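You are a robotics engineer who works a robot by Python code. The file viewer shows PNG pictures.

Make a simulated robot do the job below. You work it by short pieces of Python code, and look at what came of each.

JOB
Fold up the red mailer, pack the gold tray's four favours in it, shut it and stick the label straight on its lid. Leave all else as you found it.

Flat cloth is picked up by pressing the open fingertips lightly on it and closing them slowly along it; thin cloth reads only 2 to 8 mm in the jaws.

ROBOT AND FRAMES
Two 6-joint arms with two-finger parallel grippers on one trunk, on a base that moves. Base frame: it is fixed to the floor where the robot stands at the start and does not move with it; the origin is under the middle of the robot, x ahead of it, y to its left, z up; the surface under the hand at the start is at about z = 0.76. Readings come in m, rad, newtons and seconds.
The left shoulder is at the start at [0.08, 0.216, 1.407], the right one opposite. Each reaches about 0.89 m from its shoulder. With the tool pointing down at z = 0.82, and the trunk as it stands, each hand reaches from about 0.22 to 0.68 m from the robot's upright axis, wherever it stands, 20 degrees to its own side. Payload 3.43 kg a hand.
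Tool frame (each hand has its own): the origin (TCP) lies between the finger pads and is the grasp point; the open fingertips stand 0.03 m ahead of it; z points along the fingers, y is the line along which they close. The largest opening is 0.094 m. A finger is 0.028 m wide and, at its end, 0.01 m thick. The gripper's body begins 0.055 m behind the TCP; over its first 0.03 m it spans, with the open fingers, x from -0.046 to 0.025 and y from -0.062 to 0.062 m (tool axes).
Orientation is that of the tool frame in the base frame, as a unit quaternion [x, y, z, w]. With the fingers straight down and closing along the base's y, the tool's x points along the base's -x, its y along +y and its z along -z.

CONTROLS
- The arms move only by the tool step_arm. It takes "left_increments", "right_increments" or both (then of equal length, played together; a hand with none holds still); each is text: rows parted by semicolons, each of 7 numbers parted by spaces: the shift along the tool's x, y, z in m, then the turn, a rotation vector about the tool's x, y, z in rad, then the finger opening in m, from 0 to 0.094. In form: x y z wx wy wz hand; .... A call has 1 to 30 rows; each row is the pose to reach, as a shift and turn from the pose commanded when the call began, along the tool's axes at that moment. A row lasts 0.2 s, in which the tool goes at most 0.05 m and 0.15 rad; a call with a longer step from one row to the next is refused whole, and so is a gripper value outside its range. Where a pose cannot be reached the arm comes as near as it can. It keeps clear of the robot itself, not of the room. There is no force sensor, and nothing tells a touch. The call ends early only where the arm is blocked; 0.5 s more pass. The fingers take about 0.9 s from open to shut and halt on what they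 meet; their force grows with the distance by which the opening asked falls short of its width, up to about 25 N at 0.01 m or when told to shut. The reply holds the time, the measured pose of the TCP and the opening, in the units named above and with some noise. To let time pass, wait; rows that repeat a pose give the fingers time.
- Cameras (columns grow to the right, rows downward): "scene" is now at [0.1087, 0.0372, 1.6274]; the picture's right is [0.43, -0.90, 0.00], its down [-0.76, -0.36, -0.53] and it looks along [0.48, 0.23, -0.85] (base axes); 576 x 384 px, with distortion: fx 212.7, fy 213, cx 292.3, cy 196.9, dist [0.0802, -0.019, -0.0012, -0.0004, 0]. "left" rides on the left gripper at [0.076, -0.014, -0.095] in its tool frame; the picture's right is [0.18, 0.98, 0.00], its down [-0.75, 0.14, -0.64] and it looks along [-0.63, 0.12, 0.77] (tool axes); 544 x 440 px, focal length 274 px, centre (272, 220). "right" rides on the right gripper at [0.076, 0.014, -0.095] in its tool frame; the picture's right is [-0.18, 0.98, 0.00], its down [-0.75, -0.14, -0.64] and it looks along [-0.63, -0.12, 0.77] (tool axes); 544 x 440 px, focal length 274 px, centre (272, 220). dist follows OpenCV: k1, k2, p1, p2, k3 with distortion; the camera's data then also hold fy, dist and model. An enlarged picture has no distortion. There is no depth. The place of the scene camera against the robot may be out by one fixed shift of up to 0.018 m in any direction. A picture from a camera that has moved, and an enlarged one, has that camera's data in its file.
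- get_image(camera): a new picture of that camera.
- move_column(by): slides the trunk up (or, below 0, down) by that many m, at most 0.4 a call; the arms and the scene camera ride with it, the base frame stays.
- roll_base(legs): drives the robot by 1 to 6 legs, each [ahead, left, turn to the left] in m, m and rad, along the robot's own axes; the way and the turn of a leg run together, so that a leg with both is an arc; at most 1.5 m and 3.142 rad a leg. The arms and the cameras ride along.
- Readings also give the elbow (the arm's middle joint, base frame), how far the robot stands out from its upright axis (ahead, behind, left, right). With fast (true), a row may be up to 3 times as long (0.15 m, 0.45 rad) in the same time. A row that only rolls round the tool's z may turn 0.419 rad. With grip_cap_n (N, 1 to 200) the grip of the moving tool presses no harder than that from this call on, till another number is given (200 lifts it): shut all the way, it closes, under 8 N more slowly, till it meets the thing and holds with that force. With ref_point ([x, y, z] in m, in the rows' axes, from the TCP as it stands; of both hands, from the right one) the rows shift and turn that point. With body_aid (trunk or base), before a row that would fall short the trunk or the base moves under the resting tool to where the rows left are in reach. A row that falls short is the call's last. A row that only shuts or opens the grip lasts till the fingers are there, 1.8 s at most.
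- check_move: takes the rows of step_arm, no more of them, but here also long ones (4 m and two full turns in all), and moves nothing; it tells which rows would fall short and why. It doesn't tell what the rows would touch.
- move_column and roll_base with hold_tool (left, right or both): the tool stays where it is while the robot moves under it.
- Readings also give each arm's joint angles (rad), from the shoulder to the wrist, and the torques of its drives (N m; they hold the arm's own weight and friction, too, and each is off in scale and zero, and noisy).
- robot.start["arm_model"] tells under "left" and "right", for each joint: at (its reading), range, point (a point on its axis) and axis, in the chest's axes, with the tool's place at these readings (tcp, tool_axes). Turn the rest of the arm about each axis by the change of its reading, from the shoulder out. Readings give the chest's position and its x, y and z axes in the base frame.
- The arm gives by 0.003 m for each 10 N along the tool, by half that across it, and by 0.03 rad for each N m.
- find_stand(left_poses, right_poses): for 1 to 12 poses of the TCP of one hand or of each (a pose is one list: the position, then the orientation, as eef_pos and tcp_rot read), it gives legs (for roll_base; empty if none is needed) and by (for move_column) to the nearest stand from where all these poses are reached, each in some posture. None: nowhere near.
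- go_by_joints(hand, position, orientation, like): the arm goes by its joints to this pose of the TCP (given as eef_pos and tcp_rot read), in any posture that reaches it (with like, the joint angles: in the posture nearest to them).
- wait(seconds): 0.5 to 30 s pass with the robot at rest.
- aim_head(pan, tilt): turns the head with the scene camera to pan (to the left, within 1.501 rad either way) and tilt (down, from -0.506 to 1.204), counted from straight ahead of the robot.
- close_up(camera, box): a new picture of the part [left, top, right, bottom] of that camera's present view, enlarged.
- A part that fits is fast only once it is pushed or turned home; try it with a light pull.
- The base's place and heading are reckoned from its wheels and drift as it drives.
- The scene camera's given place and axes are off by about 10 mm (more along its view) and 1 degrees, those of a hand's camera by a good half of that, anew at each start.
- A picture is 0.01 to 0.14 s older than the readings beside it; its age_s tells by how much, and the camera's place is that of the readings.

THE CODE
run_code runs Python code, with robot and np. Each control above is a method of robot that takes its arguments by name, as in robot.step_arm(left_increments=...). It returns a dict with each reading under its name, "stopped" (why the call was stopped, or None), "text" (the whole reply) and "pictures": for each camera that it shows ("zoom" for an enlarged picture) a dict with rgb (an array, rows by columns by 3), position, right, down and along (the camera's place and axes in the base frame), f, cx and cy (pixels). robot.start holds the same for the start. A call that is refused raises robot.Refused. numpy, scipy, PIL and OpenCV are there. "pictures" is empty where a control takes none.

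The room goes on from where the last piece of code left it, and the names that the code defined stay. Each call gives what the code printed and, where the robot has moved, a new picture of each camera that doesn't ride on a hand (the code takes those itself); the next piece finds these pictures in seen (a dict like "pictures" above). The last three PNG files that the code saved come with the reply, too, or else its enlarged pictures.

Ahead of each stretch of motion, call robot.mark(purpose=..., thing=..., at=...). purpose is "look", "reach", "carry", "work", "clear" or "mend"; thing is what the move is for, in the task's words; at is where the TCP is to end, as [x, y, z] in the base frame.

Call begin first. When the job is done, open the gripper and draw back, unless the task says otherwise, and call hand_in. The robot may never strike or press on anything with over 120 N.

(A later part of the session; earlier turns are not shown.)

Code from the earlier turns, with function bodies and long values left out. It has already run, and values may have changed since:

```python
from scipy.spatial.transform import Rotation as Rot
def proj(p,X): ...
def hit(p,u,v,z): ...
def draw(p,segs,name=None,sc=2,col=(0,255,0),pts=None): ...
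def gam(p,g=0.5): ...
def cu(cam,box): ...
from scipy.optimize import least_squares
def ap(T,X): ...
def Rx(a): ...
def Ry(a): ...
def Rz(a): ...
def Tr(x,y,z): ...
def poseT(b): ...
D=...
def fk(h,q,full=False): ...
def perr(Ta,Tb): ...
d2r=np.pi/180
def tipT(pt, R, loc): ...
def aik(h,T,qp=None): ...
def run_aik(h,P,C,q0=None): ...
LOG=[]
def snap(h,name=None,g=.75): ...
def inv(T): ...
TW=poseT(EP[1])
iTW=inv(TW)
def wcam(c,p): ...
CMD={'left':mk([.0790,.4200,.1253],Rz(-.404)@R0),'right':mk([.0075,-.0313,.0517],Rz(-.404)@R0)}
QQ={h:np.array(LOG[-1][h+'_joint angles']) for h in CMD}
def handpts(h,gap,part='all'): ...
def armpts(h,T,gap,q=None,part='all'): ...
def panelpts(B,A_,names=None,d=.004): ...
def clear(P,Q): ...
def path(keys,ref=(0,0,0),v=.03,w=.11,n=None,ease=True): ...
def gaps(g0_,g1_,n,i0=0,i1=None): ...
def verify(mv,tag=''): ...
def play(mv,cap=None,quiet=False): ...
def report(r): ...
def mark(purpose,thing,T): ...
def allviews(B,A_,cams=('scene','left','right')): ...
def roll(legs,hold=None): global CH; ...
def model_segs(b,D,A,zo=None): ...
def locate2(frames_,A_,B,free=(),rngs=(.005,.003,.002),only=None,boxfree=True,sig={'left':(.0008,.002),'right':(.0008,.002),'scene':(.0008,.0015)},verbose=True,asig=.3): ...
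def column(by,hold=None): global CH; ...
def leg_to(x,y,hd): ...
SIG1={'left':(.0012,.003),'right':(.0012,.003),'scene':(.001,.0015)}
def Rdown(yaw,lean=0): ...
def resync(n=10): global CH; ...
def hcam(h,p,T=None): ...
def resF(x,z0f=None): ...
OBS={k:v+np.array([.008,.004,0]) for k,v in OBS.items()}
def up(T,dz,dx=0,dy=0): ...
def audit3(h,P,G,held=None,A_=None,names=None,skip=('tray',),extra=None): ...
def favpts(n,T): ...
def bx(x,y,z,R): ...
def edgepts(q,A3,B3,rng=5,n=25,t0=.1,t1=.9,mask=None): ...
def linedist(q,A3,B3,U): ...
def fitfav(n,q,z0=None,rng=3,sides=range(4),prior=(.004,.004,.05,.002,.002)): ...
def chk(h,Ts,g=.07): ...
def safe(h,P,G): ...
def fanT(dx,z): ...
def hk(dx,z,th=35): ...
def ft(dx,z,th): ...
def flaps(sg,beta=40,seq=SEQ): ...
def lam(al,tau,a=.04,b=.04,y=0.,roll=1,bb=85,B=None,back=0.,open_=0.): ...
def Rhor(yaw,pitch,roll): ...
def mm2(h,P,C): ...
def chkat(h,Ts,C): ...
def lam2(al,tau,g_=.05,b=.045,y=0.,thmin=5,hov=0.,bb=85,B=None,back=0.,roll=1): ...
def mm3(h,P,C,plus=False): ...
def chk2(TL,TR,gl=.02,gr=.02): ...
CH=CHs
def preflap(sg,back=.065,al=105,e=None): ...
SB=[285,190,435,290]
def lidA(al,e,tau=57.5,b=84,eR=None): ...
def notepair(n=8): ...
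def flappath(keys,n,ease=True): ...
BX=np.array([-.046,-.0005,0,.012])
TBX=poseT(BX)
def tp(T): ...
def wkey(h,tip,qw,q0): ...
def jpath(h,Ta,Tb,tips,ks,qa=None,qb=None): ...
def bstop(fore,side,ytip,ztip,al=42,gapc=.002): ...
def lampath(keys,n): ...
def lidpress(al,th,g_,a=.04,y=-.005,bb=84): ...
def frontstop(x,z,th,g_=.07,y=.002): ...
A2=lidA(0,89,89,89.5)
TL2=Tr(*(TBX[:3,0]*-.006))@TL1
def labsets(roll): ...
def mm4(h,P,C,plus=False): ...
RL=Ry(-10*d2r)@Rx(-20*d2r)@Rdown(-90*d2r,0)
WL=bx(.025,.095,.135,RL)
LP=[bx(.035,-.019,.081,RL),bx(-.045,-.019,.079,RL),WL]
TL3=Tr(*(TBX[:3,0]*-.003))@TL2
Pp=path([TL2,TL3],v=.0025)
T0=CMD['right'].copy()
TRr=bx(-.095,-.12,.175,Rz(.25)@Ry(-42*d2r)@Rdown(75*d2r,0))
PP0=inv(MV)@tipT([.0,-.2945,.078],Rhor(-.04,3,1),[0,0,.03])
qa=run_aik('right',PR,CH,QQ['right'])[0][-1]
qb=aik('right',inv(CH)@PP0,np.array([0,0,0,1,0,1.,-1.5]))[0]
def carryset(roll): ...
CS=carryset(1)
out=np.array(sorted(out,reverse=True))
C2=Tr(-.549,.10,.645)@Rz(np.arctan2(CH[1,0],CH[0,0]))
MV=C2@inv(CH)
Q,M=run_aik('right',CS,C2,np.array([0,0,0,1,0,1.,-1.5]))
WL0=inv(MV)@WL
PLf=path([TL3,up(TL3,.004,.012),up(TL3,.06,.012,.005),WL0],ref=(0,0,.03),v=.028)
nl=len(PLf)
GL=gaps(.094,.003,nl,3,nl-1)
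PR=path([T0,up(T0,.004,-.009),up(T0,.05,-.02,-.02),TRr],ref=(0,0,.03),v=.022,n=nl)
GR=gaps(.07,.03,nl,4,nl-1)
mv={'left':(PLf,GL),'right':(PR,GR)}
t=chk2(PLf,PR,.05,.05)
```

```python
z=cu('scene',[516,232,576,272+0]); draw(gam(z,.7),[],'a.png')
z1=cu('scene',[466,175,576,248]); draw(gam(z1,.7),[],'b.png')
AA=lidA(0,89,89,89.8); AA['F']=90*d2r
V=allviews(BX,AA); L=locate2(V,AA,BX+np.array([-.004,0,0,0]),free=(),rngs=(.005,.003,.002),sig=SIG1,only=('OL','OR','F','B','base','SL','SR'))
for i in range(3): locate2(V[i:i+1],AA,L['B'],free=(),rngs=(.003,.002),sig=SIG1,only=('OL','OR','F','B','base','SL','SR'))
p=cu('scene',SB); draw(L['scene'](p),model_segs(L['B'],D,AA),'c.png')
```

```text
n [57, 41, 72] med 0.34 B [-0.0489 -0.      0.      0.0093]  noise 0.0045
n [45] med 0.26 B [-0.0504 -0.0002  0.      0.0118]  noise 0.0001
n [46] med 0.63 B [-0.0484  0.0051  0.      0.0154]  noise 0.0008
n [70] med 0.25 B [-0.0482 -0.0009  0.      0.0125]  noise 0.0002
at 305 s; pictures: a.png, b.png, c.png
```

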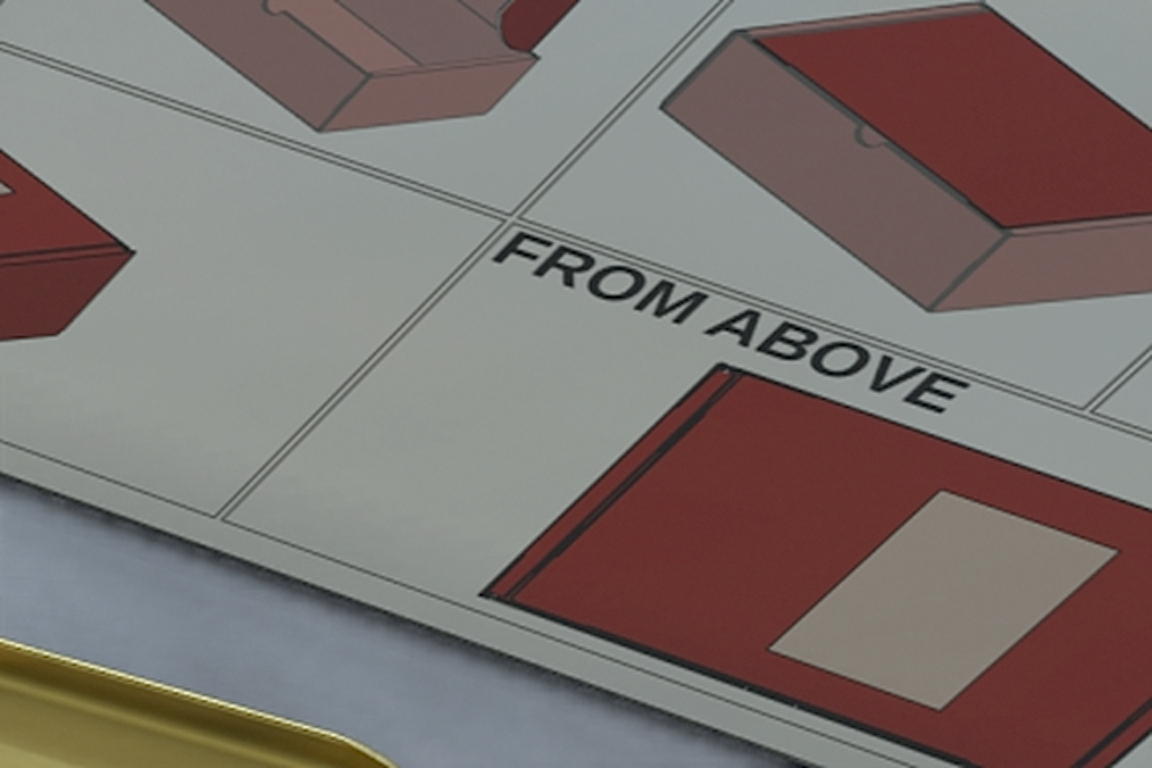

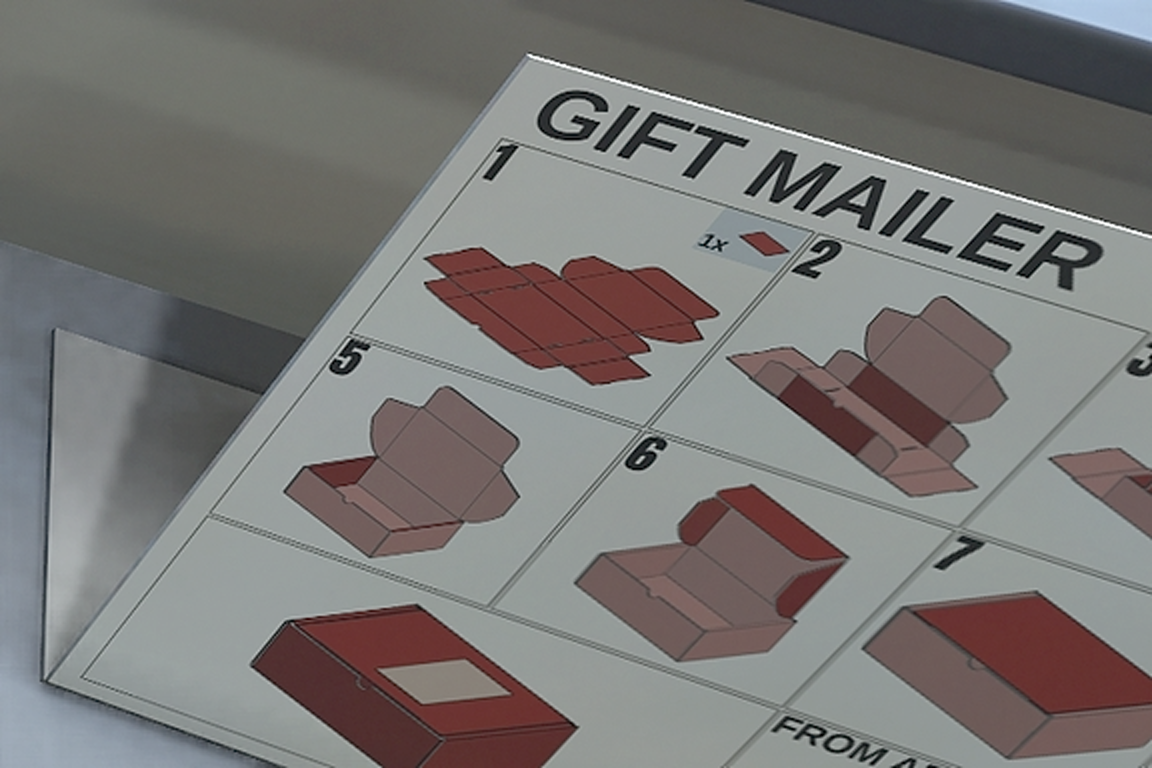

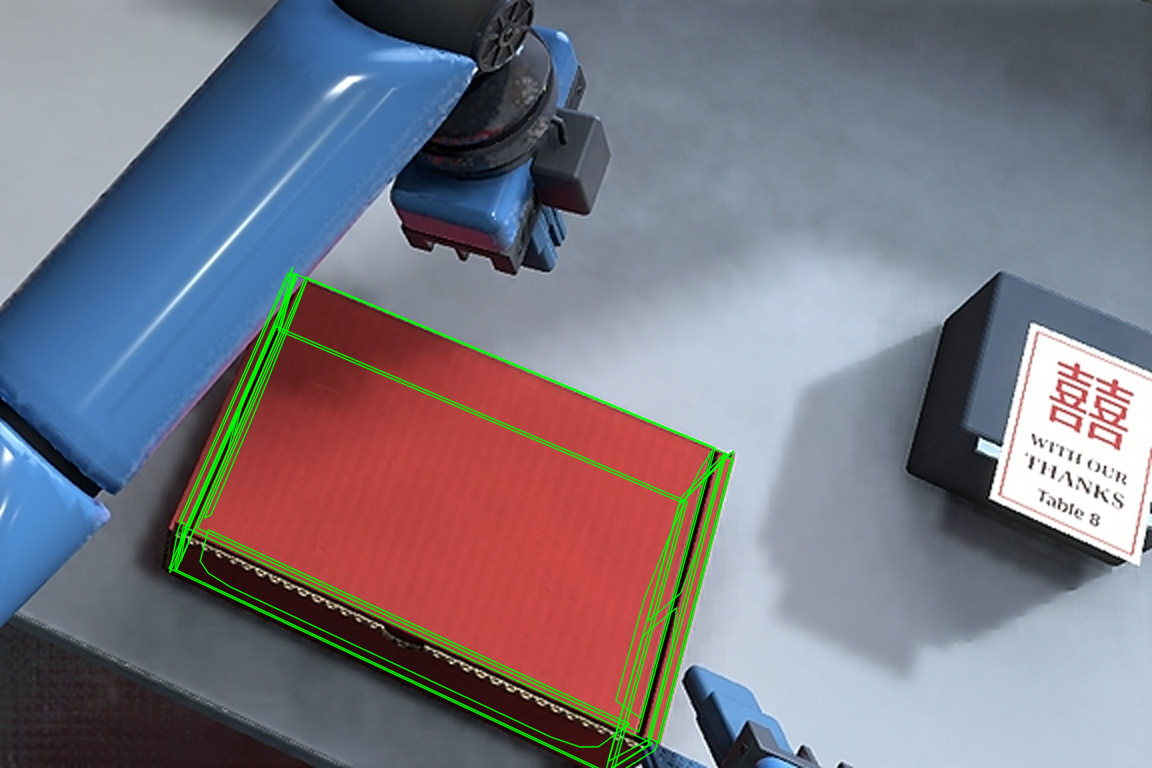

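```python
srcp=np.float32([[942,490],[1118,550],[941,710],[769,650],[722,365],[481,595]])
def rs(x):
    H=np.r_[x[:8],1].reshape(3,3); cx,cy=x[8:10]; w,l=x[10:12]
    Pm=np.array([[cx+l/2,cy+w/2],[cx+l/2,cy-w/2],[cx-l/2,cy-w/2],[cx-l/2,cy+w/2],[.084,.1302],[-.084,.1302]]); u=np.c_[Pm,np.ones(6)]@H.T
    return np.r_[(u[:,:2]/u[:,2:]-srcp).ravel(),(w-.0766)/.0003,(l-.115)/.002,x[6]/.1,x[7]/.1]
s=least_squares(rs,[1500,-2300,900,-1400,-780,580,0,0,0,-.02,.0766,.115],x_scale='jac'); print(s.x[8:].round(4),s.fun.round(1))
BX=np.array([-.049,-.0003,0,.012]); TBX=poseT(BX)
z=cu('scene',[398,222,458,272]); qs=wcam('scene',z); draw(gam(qs,.9),[],'a.png'); print(z['rgb'].shape)
PPW=tipT([.005,-.2945,.076],Rhor(-.04,0,1),[0,0,.03]); PP0=inv(MV)@PPW
qb=aik('right',inv(CH)@PP0,np.array([0,0,0,1,0,1.,-1.5]))[0]; qa=QQ['right']; print(qa,qb.round(2))
for k in np.linspace(0,1,7):
    T=CH@fk('right',qa+(qb-qa)*k); S=ap(T,handpts('right',.03)); print(tp(T).round(3),T[:3,2].round(2),S[:,2].min().round(3))
pp=panelpts(BX,AA,['OR','F','LID']); pp.update(OBS); S=armpts('right',PPW,.03); print({n:round(clear(S,v),3) for n,v in pp.items()},S[:,2].min())
```

```text
[-0.0008 -0.0225  0.0766  0.1167] [-0.   0.  -0.2 -0.   0.2  0.   0.  -0.   0.2 -0.  -0.2  0.   0.   0.8 -1.3  0.8]
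(384, 576, 3)
[-0.267 -0.613  0.     2.087 -0.003 -0.738 -1.307] [ 0.61  0.04  0.    0.94 -0.86  0.8  -0.89]
[-0.09  -0.118  0.176] [ 0.65  0.17 -0.74] 0.157
[-0.025 -0.169  0.164] [ 0.79  0.03 -0.61] 0.142
[ 0.026 -0.221  0.16 ] [ 0.88 -0.09 -0.46] 0.137
[ 0.062 -0.269  0.161] [ 0.94 -0.15 -0.31] 0.137
[ 0.087 -0.311  0.164] [ 0.97 -0.16 -0.18] 0.132
[ 0.099 -0.346  0.165] [ 0.99 -0.12 -0.08] 0.125
[ 0.099 -0.374  0.166] [ 1.   -0.04  0.  ] 0.116
{'F': 0.117, 'OR': 0.114, 'LID': 0.124, 'label': 0.069, 'stand': 0.102, 'tray': 0.077, 'wood': 0.749} 0.026523922854749117
at 305 s; pictures: a.png
```

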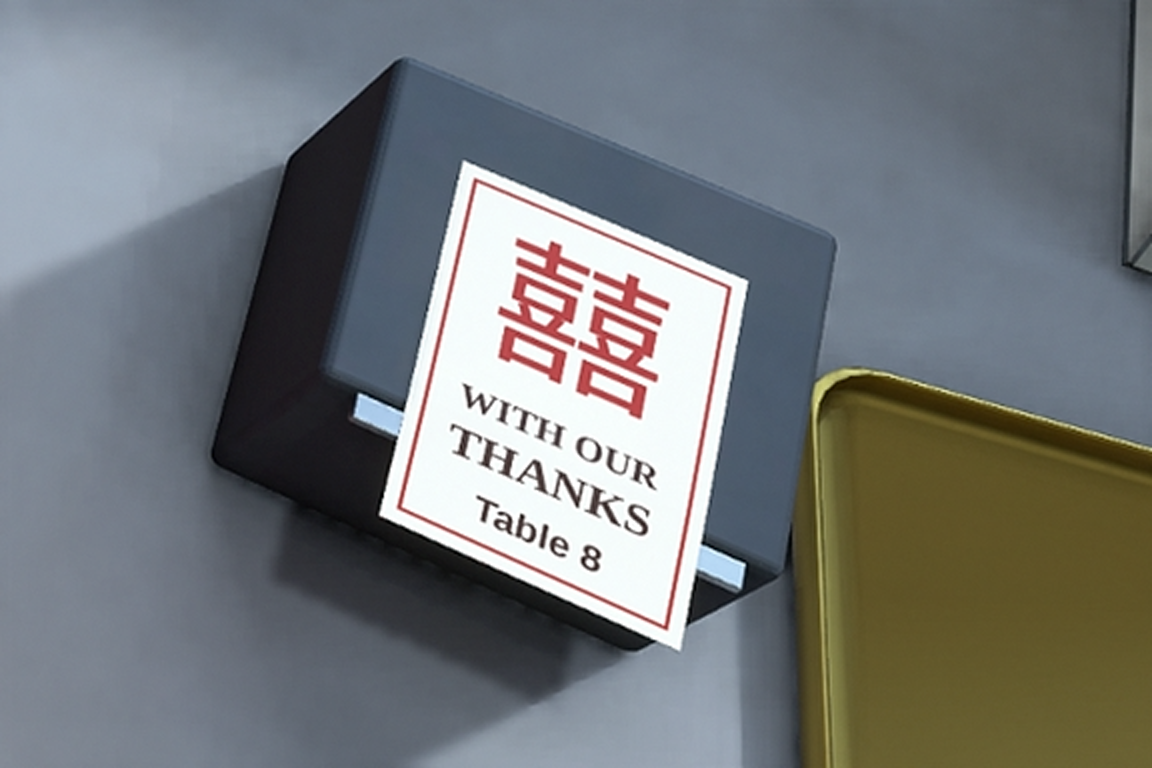

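```python
Tb=TW@PP0; mark('reach','label',tipT([.091,-.2945,.0715],Rhor(-.04,0,1),[0,0,.03]))
r=robot.go_by_joints(hand='right',position=[float(x) for x in Tb[:3,3]],orientation=[float(x) for x in Rot.from_matrix(Tb[:3,:3]).as_quat()],like=[float(x) for x in qb]); LOG.append(r)
CMD['right']=PP0.copy(); QQ['right']=np.array(r['right_joint angles']); print(r['stopped'],QQ['right']); report(r)
if not r['stopped'] and QQ['right'][5]>.3:
    r,M=roll([leg_to(C2[0,3],C2[1,3],np.arctan2(CH[1,0],CH[0,0]))])
    r=column(C2[2,3]-CH[2,3]); print(CH[:3,3],ap(iTW,r['chest position'])); PAIR={'left':[],'right':[]}; notepair(14)
    ps=robot.get_image(camera='scene')['pictures']['scene']; draw(wcam('scene',ps),model_segs(BX,D,AA),'a.png')
    draw(gam(hcam('right',snap('right')),.7),[],'b.png'); draw(gam(hcam('left',snap('left')),.7),model_segs(BX,D,AA),'c.png')
```

```text
None [ 0.606  0.035  0.     0.948 -0.857  0.792 -0.888]
t 307.8 trunk [-0.829, 0.011]
  left cmd [0.0228 0.0258 0.2527] err mm [-2.1 -0.1  1. ] rot [-0.001 -0.004 -0.   ] gap 0.0029 tq [0.05, 12.8, 0.22, 7.73, 0.31, 0.33, -0.03]
  right cmd [ 0.0249 -0.3725  0.1659] err mm [-0.5 -1.1 -0.9] rot [ 0.004  0.002 -0.001] gap 0.0298 tq [-0.28, 7.18, 0.18, 9.37, 0.72, 0.65, -0.01]
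t 309.6 trunk [-0.829, 0.011]
  left cmd [-0.027   0.1126  0.2527] err mm [-2.8 -3.6  2. ] rot [-0.003 -0.003 -0.004] gap 0.0029 tq [-0.19, 12.82, -0.12, 7.74, 0.39, 0.42, -0.07]
  right cmd [-0.0224 -0.2857  0.1659] err mm [-2.2 -4.6 -0.1] rot [ 0.     0.002 -0.004] gap 0.0298 tq [-0.23, 7.51, 0.13, 9.51, 0.68, 0.56, -0.09]
t 311.3 trunk [-0.739, 0.101]
  left cmd [-0.027   0.1126  0.1627] err mm [-3.4 -5.3  2.4] rot [-0.001 -0.003 -0.004] gap 0.0029 tq [0.13, 12.25, 0.14, 7.53, 0.26, 0.46, -0.1]
  right cmd [-0.0224 -0.2857  0.0759] err mm [-2.  -6.2  0.4] rot [ 0.     0.002 -0.004] gap 0.0298 tq [-0.18, 8.55, -0.01, 9.44, 0.74, 0.76, -0.08]
[-0.5488  0.1044  0.6449] [-0.5492  0.1     0.6434]
left offs [-0.0008 -0.0055  0.0014 -0.0012 -0.0024 -0.0048]
right offs [ 0.0002 -0.0059  0.0015  0.0029  0.004  -0.0069]
at 311 s; pictures: scene, a.png, b.png, c.png
```

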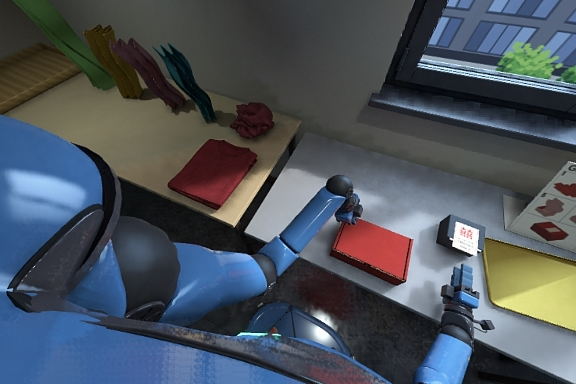

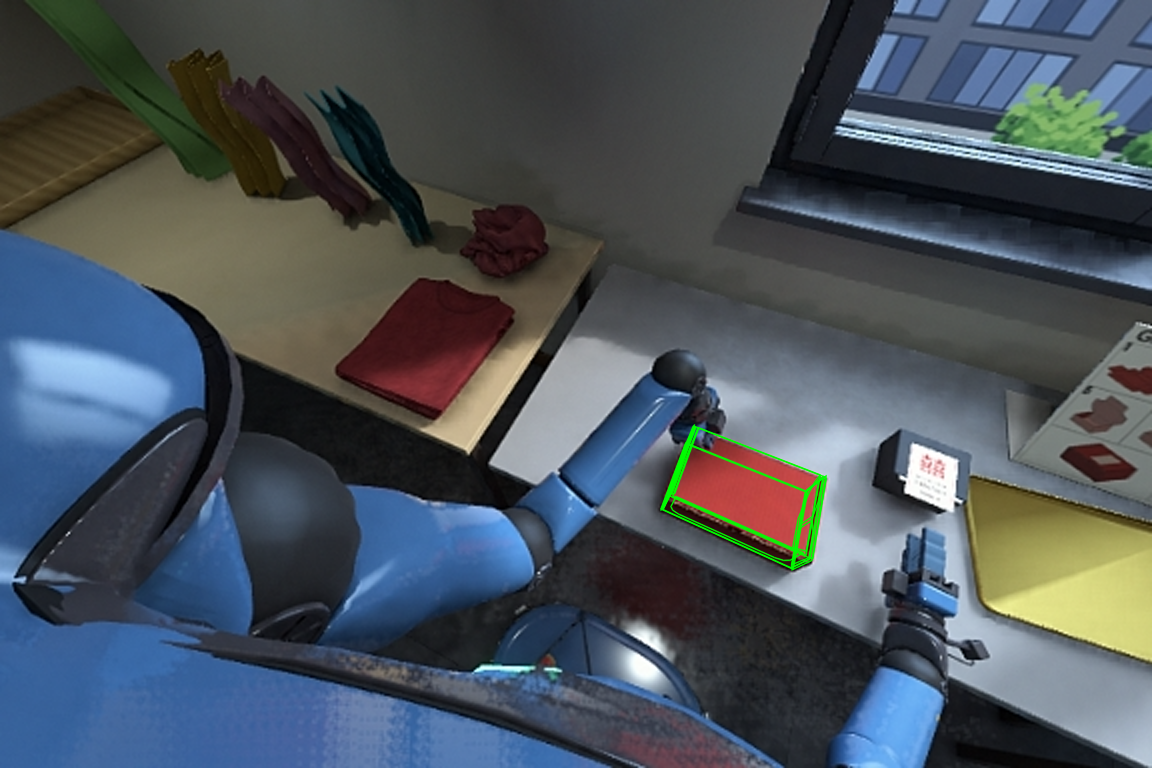

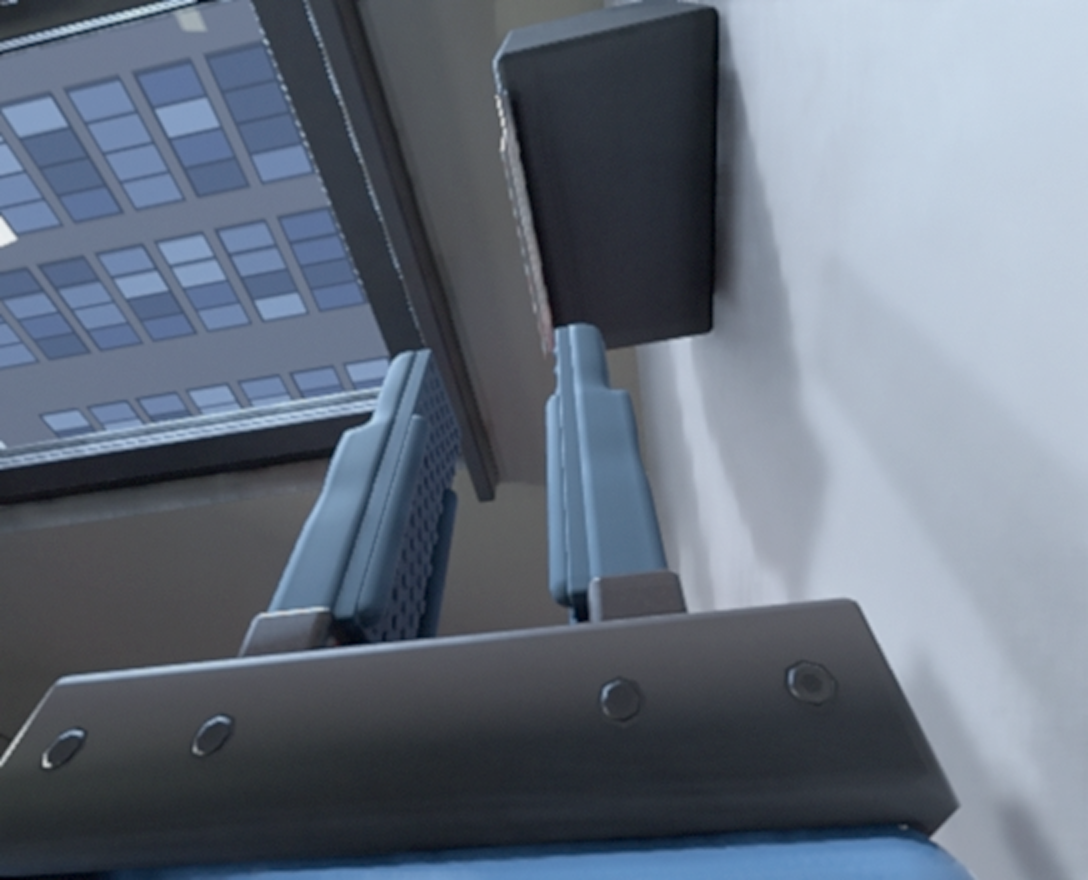

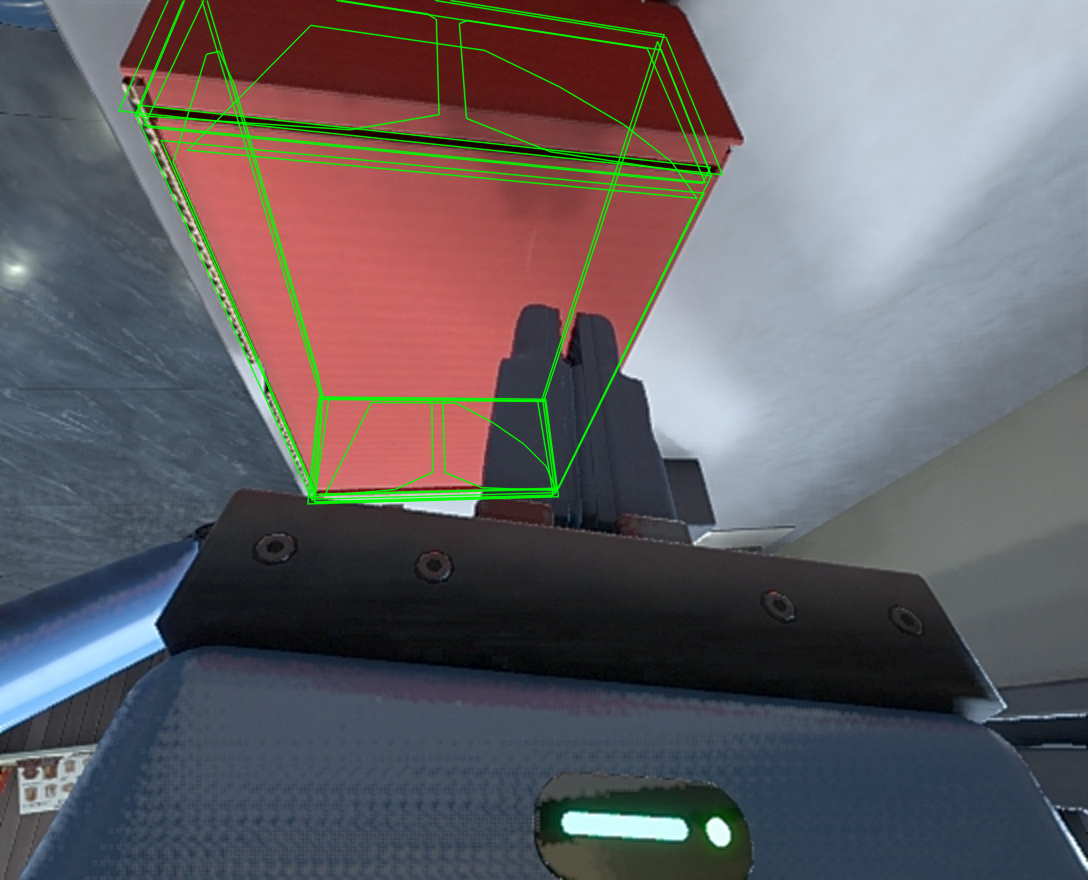

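```python
def rs(x):
    E=Tr(*x[:3])@Rz(x[3]); return np.concatenate([perr(E@PAIR[h][0][0],PAIR[h][0][1])/np.repeat([.001,.003],3) for h in CMD]+[(ap(E,CH[:3,3])-ap(iTW,r['chest position']))/.0015])
s=least_squares(rs,np.zeros(4)); E=Tr(*s.x[:3])@Rz(s.x[3]); print(s.x,s.fun.round(1))
for h in CMD: CMD[h]=E@CMD[h]
CH=E@CH
ON=('OL','OR','F','B','base','SL','SR')
V=allviews(BX,AA,('scene','left')); L=locate2(V,AA,BX+np.array([.001,.002,0,0]),free=(),rngs=(.006,.003,.002),sig=SIG1,only=ON)
for i in range(2): locate2(V[i:i+1],AA,L['B'],free=(),rngs=(.004,.002),sig=SIG1,only=ON)
SB2=[322,205,442,285]; p=cu('scene',SB2); draw(L['scene'](p),model_segs(L['B'],D,AA),'a.png')
zs=cu('scene',[425,208,521,272]); draw(gam(zs,.9),[],'b.png')
zr=cu('right',[170,20,370,182]); draw(gam(zr,.6),[],'c.png')
```

```text
[-0.0001 -0.0058  0.0009 -0.0032] [-1.   0.3  0.5 -0.4 -0.8 -0.5  1.2 -0.1  0.6  1.   1.3 -1.2  0.4  0.2  1.6]
n [33, 118] med 0.19 B [-0.0465  0.001   0.      0.0022]  noise 0.0007
n [36] med 0.16 B [-0.0446  0.0007  0.     -0.0014]  noise 0.0
n [118] med 0.17 B [-0.0465  0.0013  0.      0.0072]  noise 0.0001
at 311 s; pictures: a.png, b.png, c.png
```

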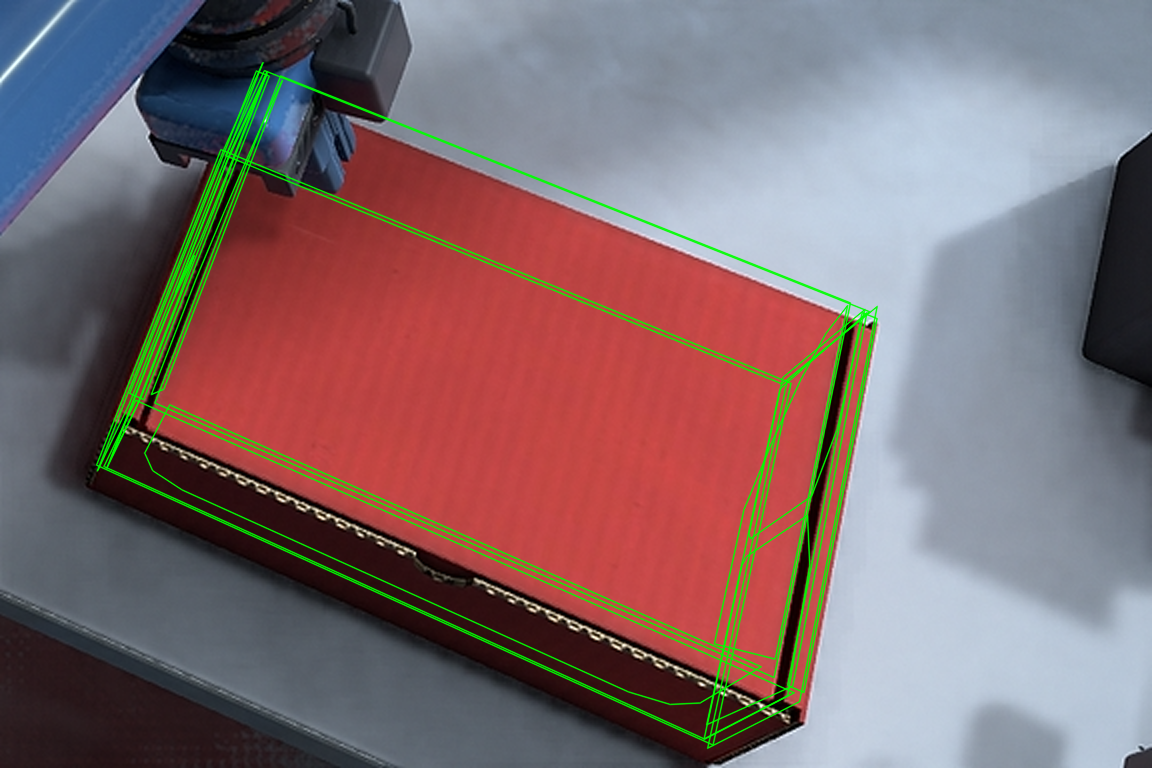

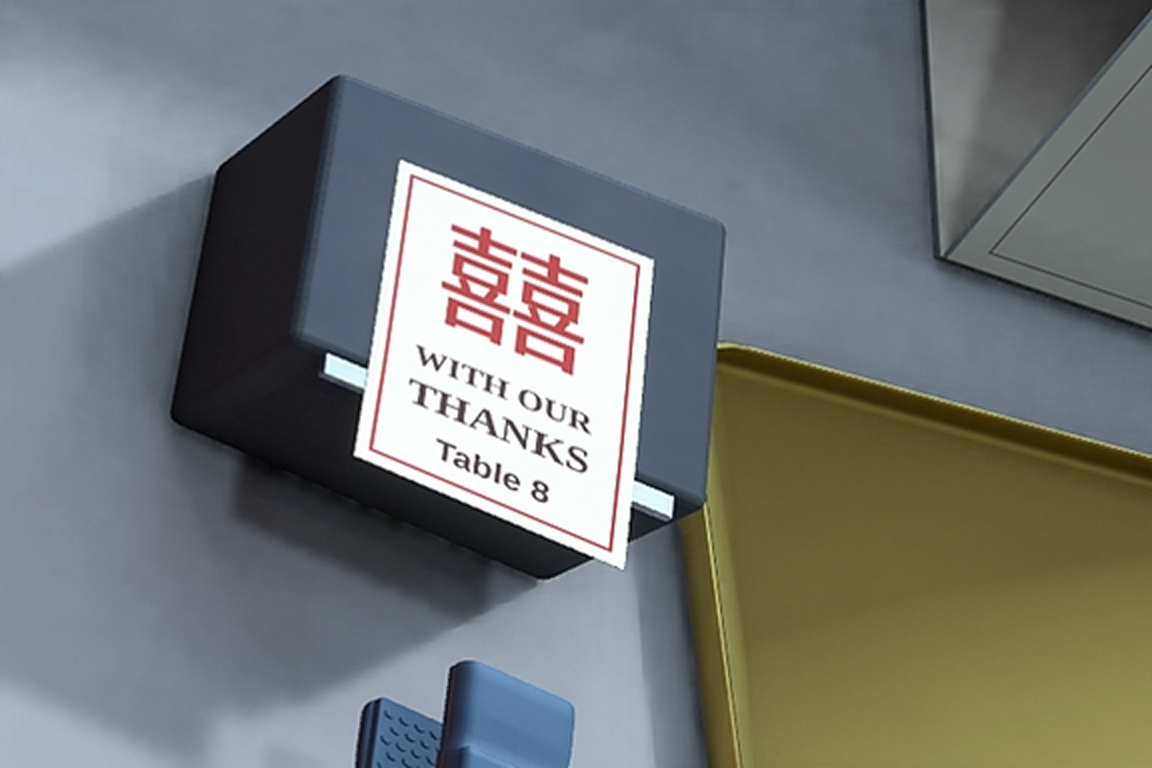

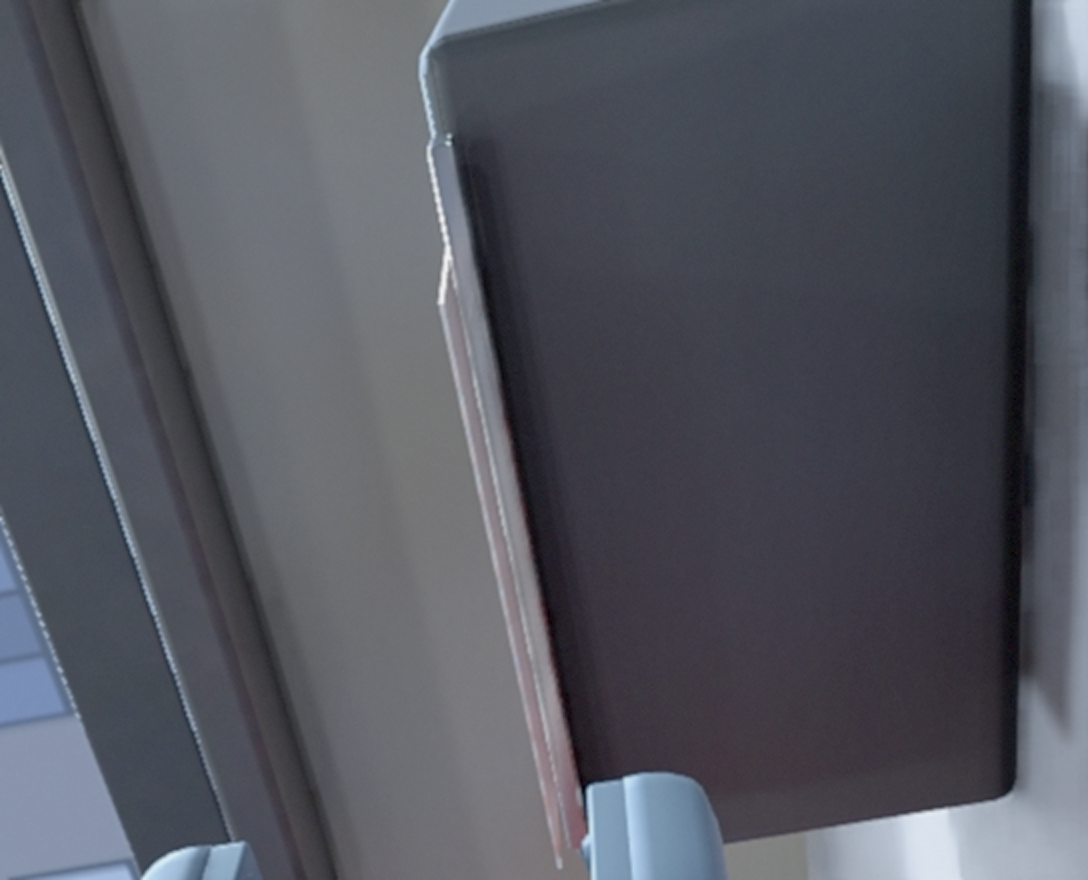

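```python
LW,LL=.0766,.1155
def labc(x,l=LL,w=LW): return ap(Tr(*x[:3])@Rz(x[3]),[[0,w/2,0],[0,-w/2,0],[l,-w/2,0],[l,w/2,0]])
qr=hcam('right',zr); qs=wcam('scene',zs)
US=np.array([[354,456],[625,570],[654,259],[400,159]])/2; UR=np.array([[559,868],[442,303]])/2
def rs(x):
    c=labc(x,x[7],x[8]); return np.r_[((proj(qr,c[:2])-UR)/.7).ravel(),((proj(qs,c+x[4:7])-US)/.5).ravel(),x[4:7]/.004,(x[7]-LL)/.002,(x[8]-LW)/.0005]
s=least_squares(rs,[.073,-.294,.0715,-.04,0,0,0,LL,LW],x_scale='jac'); LB=s.x[:4]; print(s.x.round(4),s.fun.round(1))
g_=.0298/2; fs=[ap(CMD['right'],[[-.014,t*y,.03],[.014,t*y,.03]]) for t in(1,-1) for y in(g_,)]
c=labc(LB); draw(gam(qs,.9),[np.vstack([c,c[:1]])+s.x[4:7]]+[f_+s.x[4:7] for f_ in fs],'a.png')
draw(gam(qr,.6),[np.vstack([c,c[:1]])]+fs,'b.png')
print('bar',[ap(inv(Tr(*LB[:3])@Rz(LB[3])),hit(qs,u/2,v/2,LB[2]+s.x[6]-.0005)-s.x[4:7]).round(4) for u,v in[(322,372),(672,519),(327,353)]])
```

```text
[ 0.0744 -0.2974  0.072  -0.0407 -0.004  -0.0001 -0.0022  0.1155  0.0765] [ 0.6  0.  -0.4 -0.   0.7 -0.6 -0.1  0.6 -0.4  0.4 -0.2 -0.5 -1.  -0.  -0.5 -0.  -0.2]
bar [array([ 0.0246,  0.0506, -0.0005]), array([ 0.0245, -0.0499, -0.0005]), array([ 0.0321,  0.0501, -0.0005])]
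at 311 s; pictures: a.png, b.png
```

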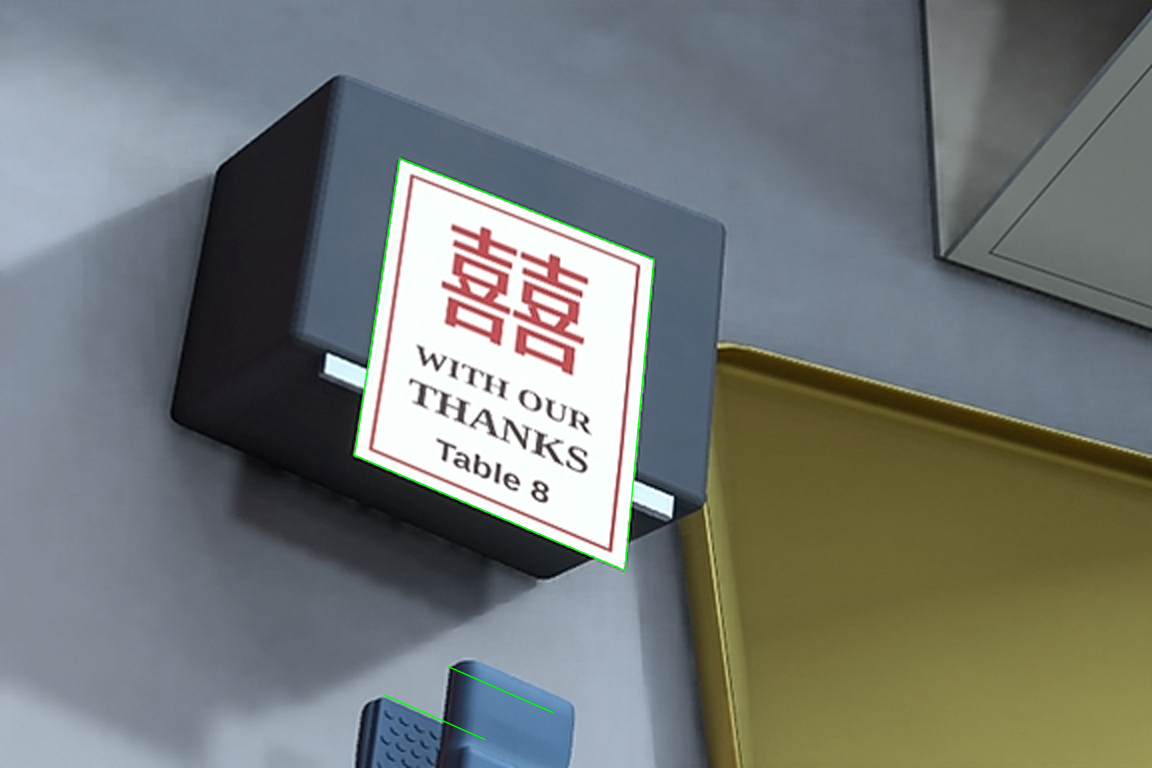

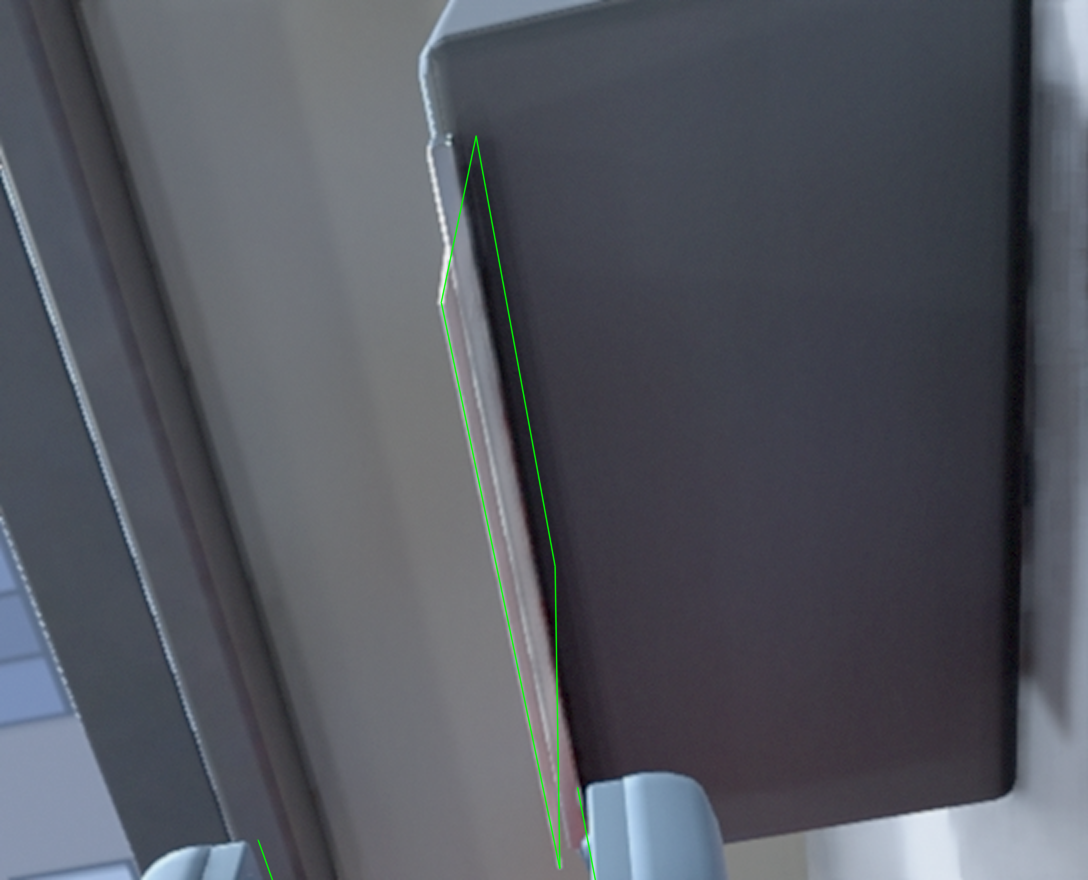

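```python
DEP=.017
def labT(dx,dz=0.,pitch=0.,dy=0.): return tipT(ap(Tr(*LB[:3])@Rz(LB[3]),[dx,dy,dz]),Rhor(LB[3],pitch,1),[0,0,.03])
TP=labT(DEP,.0003)
P=path([CMD['right'],labT(-.02,.001),TP],ref=(0,0,.03),v=.016); G=gaps(.03,.02,len(P),1,3); verify({'right':(P,G)})
if safe('right',P,G):
    mark('reach','label',TP); r=play({'right':(P,G)})
    zr=cu('right',[170,80,370,242]); qr=hcam('right',zr); c=labc(LB); draw(gam(qr,.6),[np.vstack([c,c[:1]])],'a.png')
    zs=cu('scene',[425,208,521,272]); draw(gam(zs,.9),[],'b.png')
```

```text
right rows 8 step [0.0121 0.001 ] margin 0.34 j2 row7 dq 0.11 zmin 0.0228
 arm-arm 0.317 row 7
t 313.6 trunk [-0.739, 0.101]
  left cmd [-0.0268  0.1068  0.1636] err mm [-3.6  1.   0.9] rot [-0.001 -0.003 -0.   ] gap 0.0029 tq [0.22, 12.67, 0.15, 7.93, 0.3, 0.35, -0.04]
  right cmd [ 0.0614 -0.2969  0.0723] err mm [ 0.2  0.1 -1.2] rot [0.003 0.003 0.002] gap 0.02 tq [0.01, 12.07, 0.36, 8.48, 0.35, 0.78, 0.04]
at 314 s; pictures: scene, a.png, b.png
```

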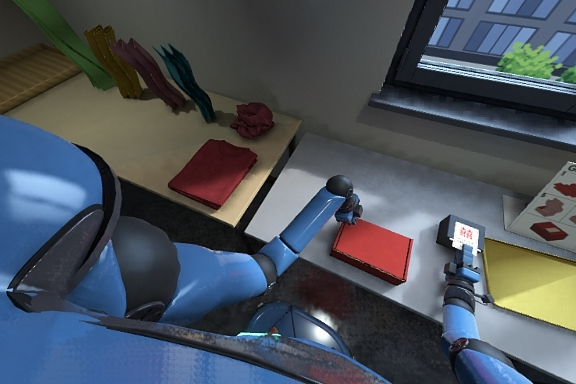

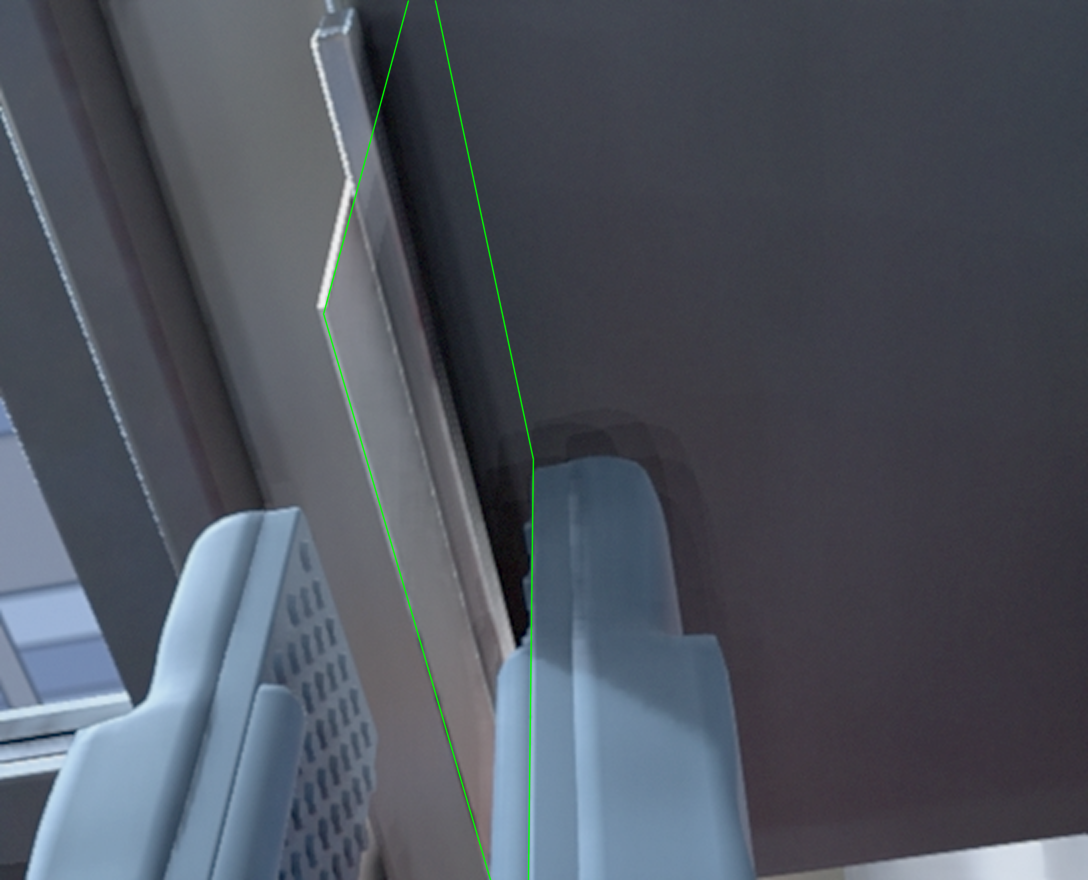

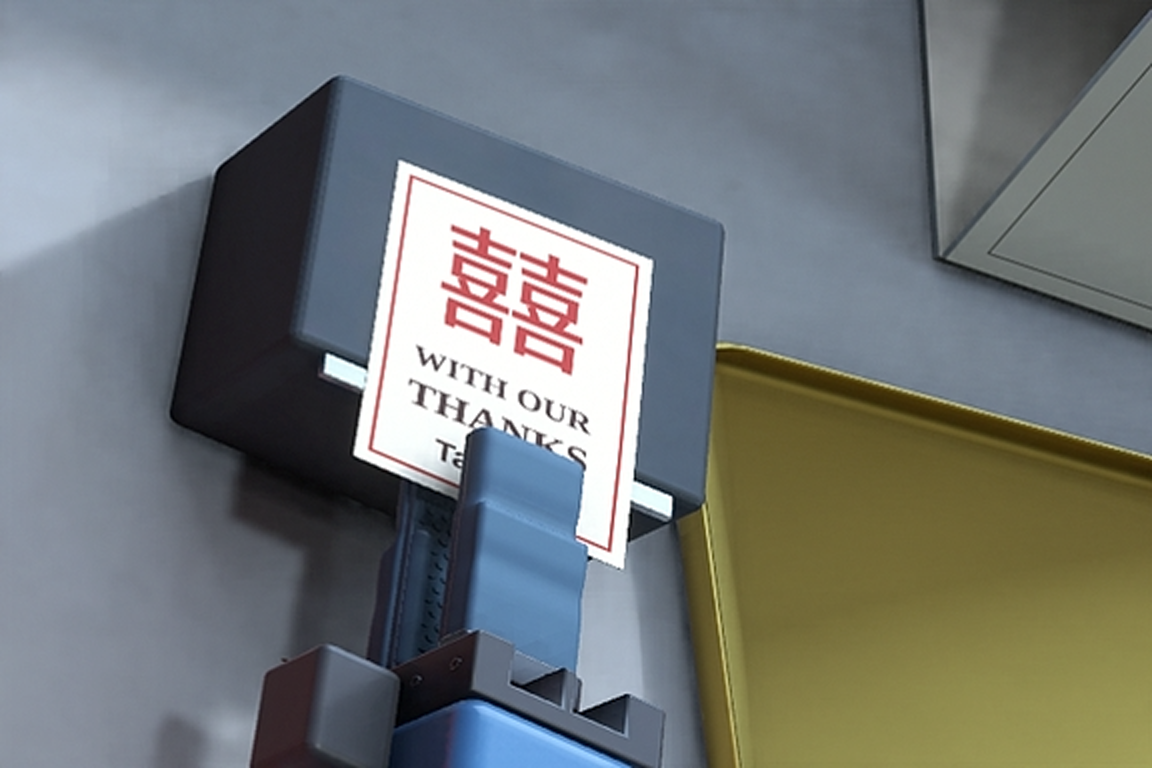

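```python
r=play({'right':([TP],[0.])},cap=200)
mark('work','label',labT(DEP-.02,.035))
P=path([TP,labT(DEP-.004,.007)],v=.003); r=play({'right':(P,[0.]*len(P))})
zr=cu('right',[170,20,400,206]); qr=hcam('right',zr); c=ap(CMD['right']@inv(TP),labc(LB)); draw(gam(qr,.6),[np.vstack([c,c[:1]])],'a.png')
zs=cu('scene',[425,208,521,272]); draw(gam(zs,.9),[],'b.png')
```

```text
t 314.4 trunk [-0.739, 0.101]
  left cmd [-0.0268  0.1068  0.1636] err mm [-3.6  1.   0.9] rot [-0.001 -0.003 -0.   ] gap 0.0029 tq [0.11, 12.62, 0.18, 7.45, 0.33, 0.35, -0.01]
  right cmd [ 0.0614 -0.2969  0.0723] err mm [-0.5  1.6 -1.2] rot [0.    0.002 0.002] gap 0.0004 tq [0.22, 12.14, 0.95, 8.41, 0.42, 0.76, 0.01]
t 315.7 trunk [-0.739, 0.101]
  left cmd [-0.0268  0.1068  0.1636] err mm [-3.3  1.   0.7] rot [-0.003 -0.003 -0.001] gap 0.0029 tq [0.3, 12.6, 0.25, 7.88, 0.36, 0.39, -0.05]
  right cmd [ 0.0574 -0.2967  0.079 ] err mm [-1.4 -0.1 -0.3] rot [0.    0.002 0.002] gap 0.0002 tq [0.41, 11.43, 0.78, 8.76, 0.38, 0.65, 0.05]
at 316 s; pictures: scene, a.png, b.png
```

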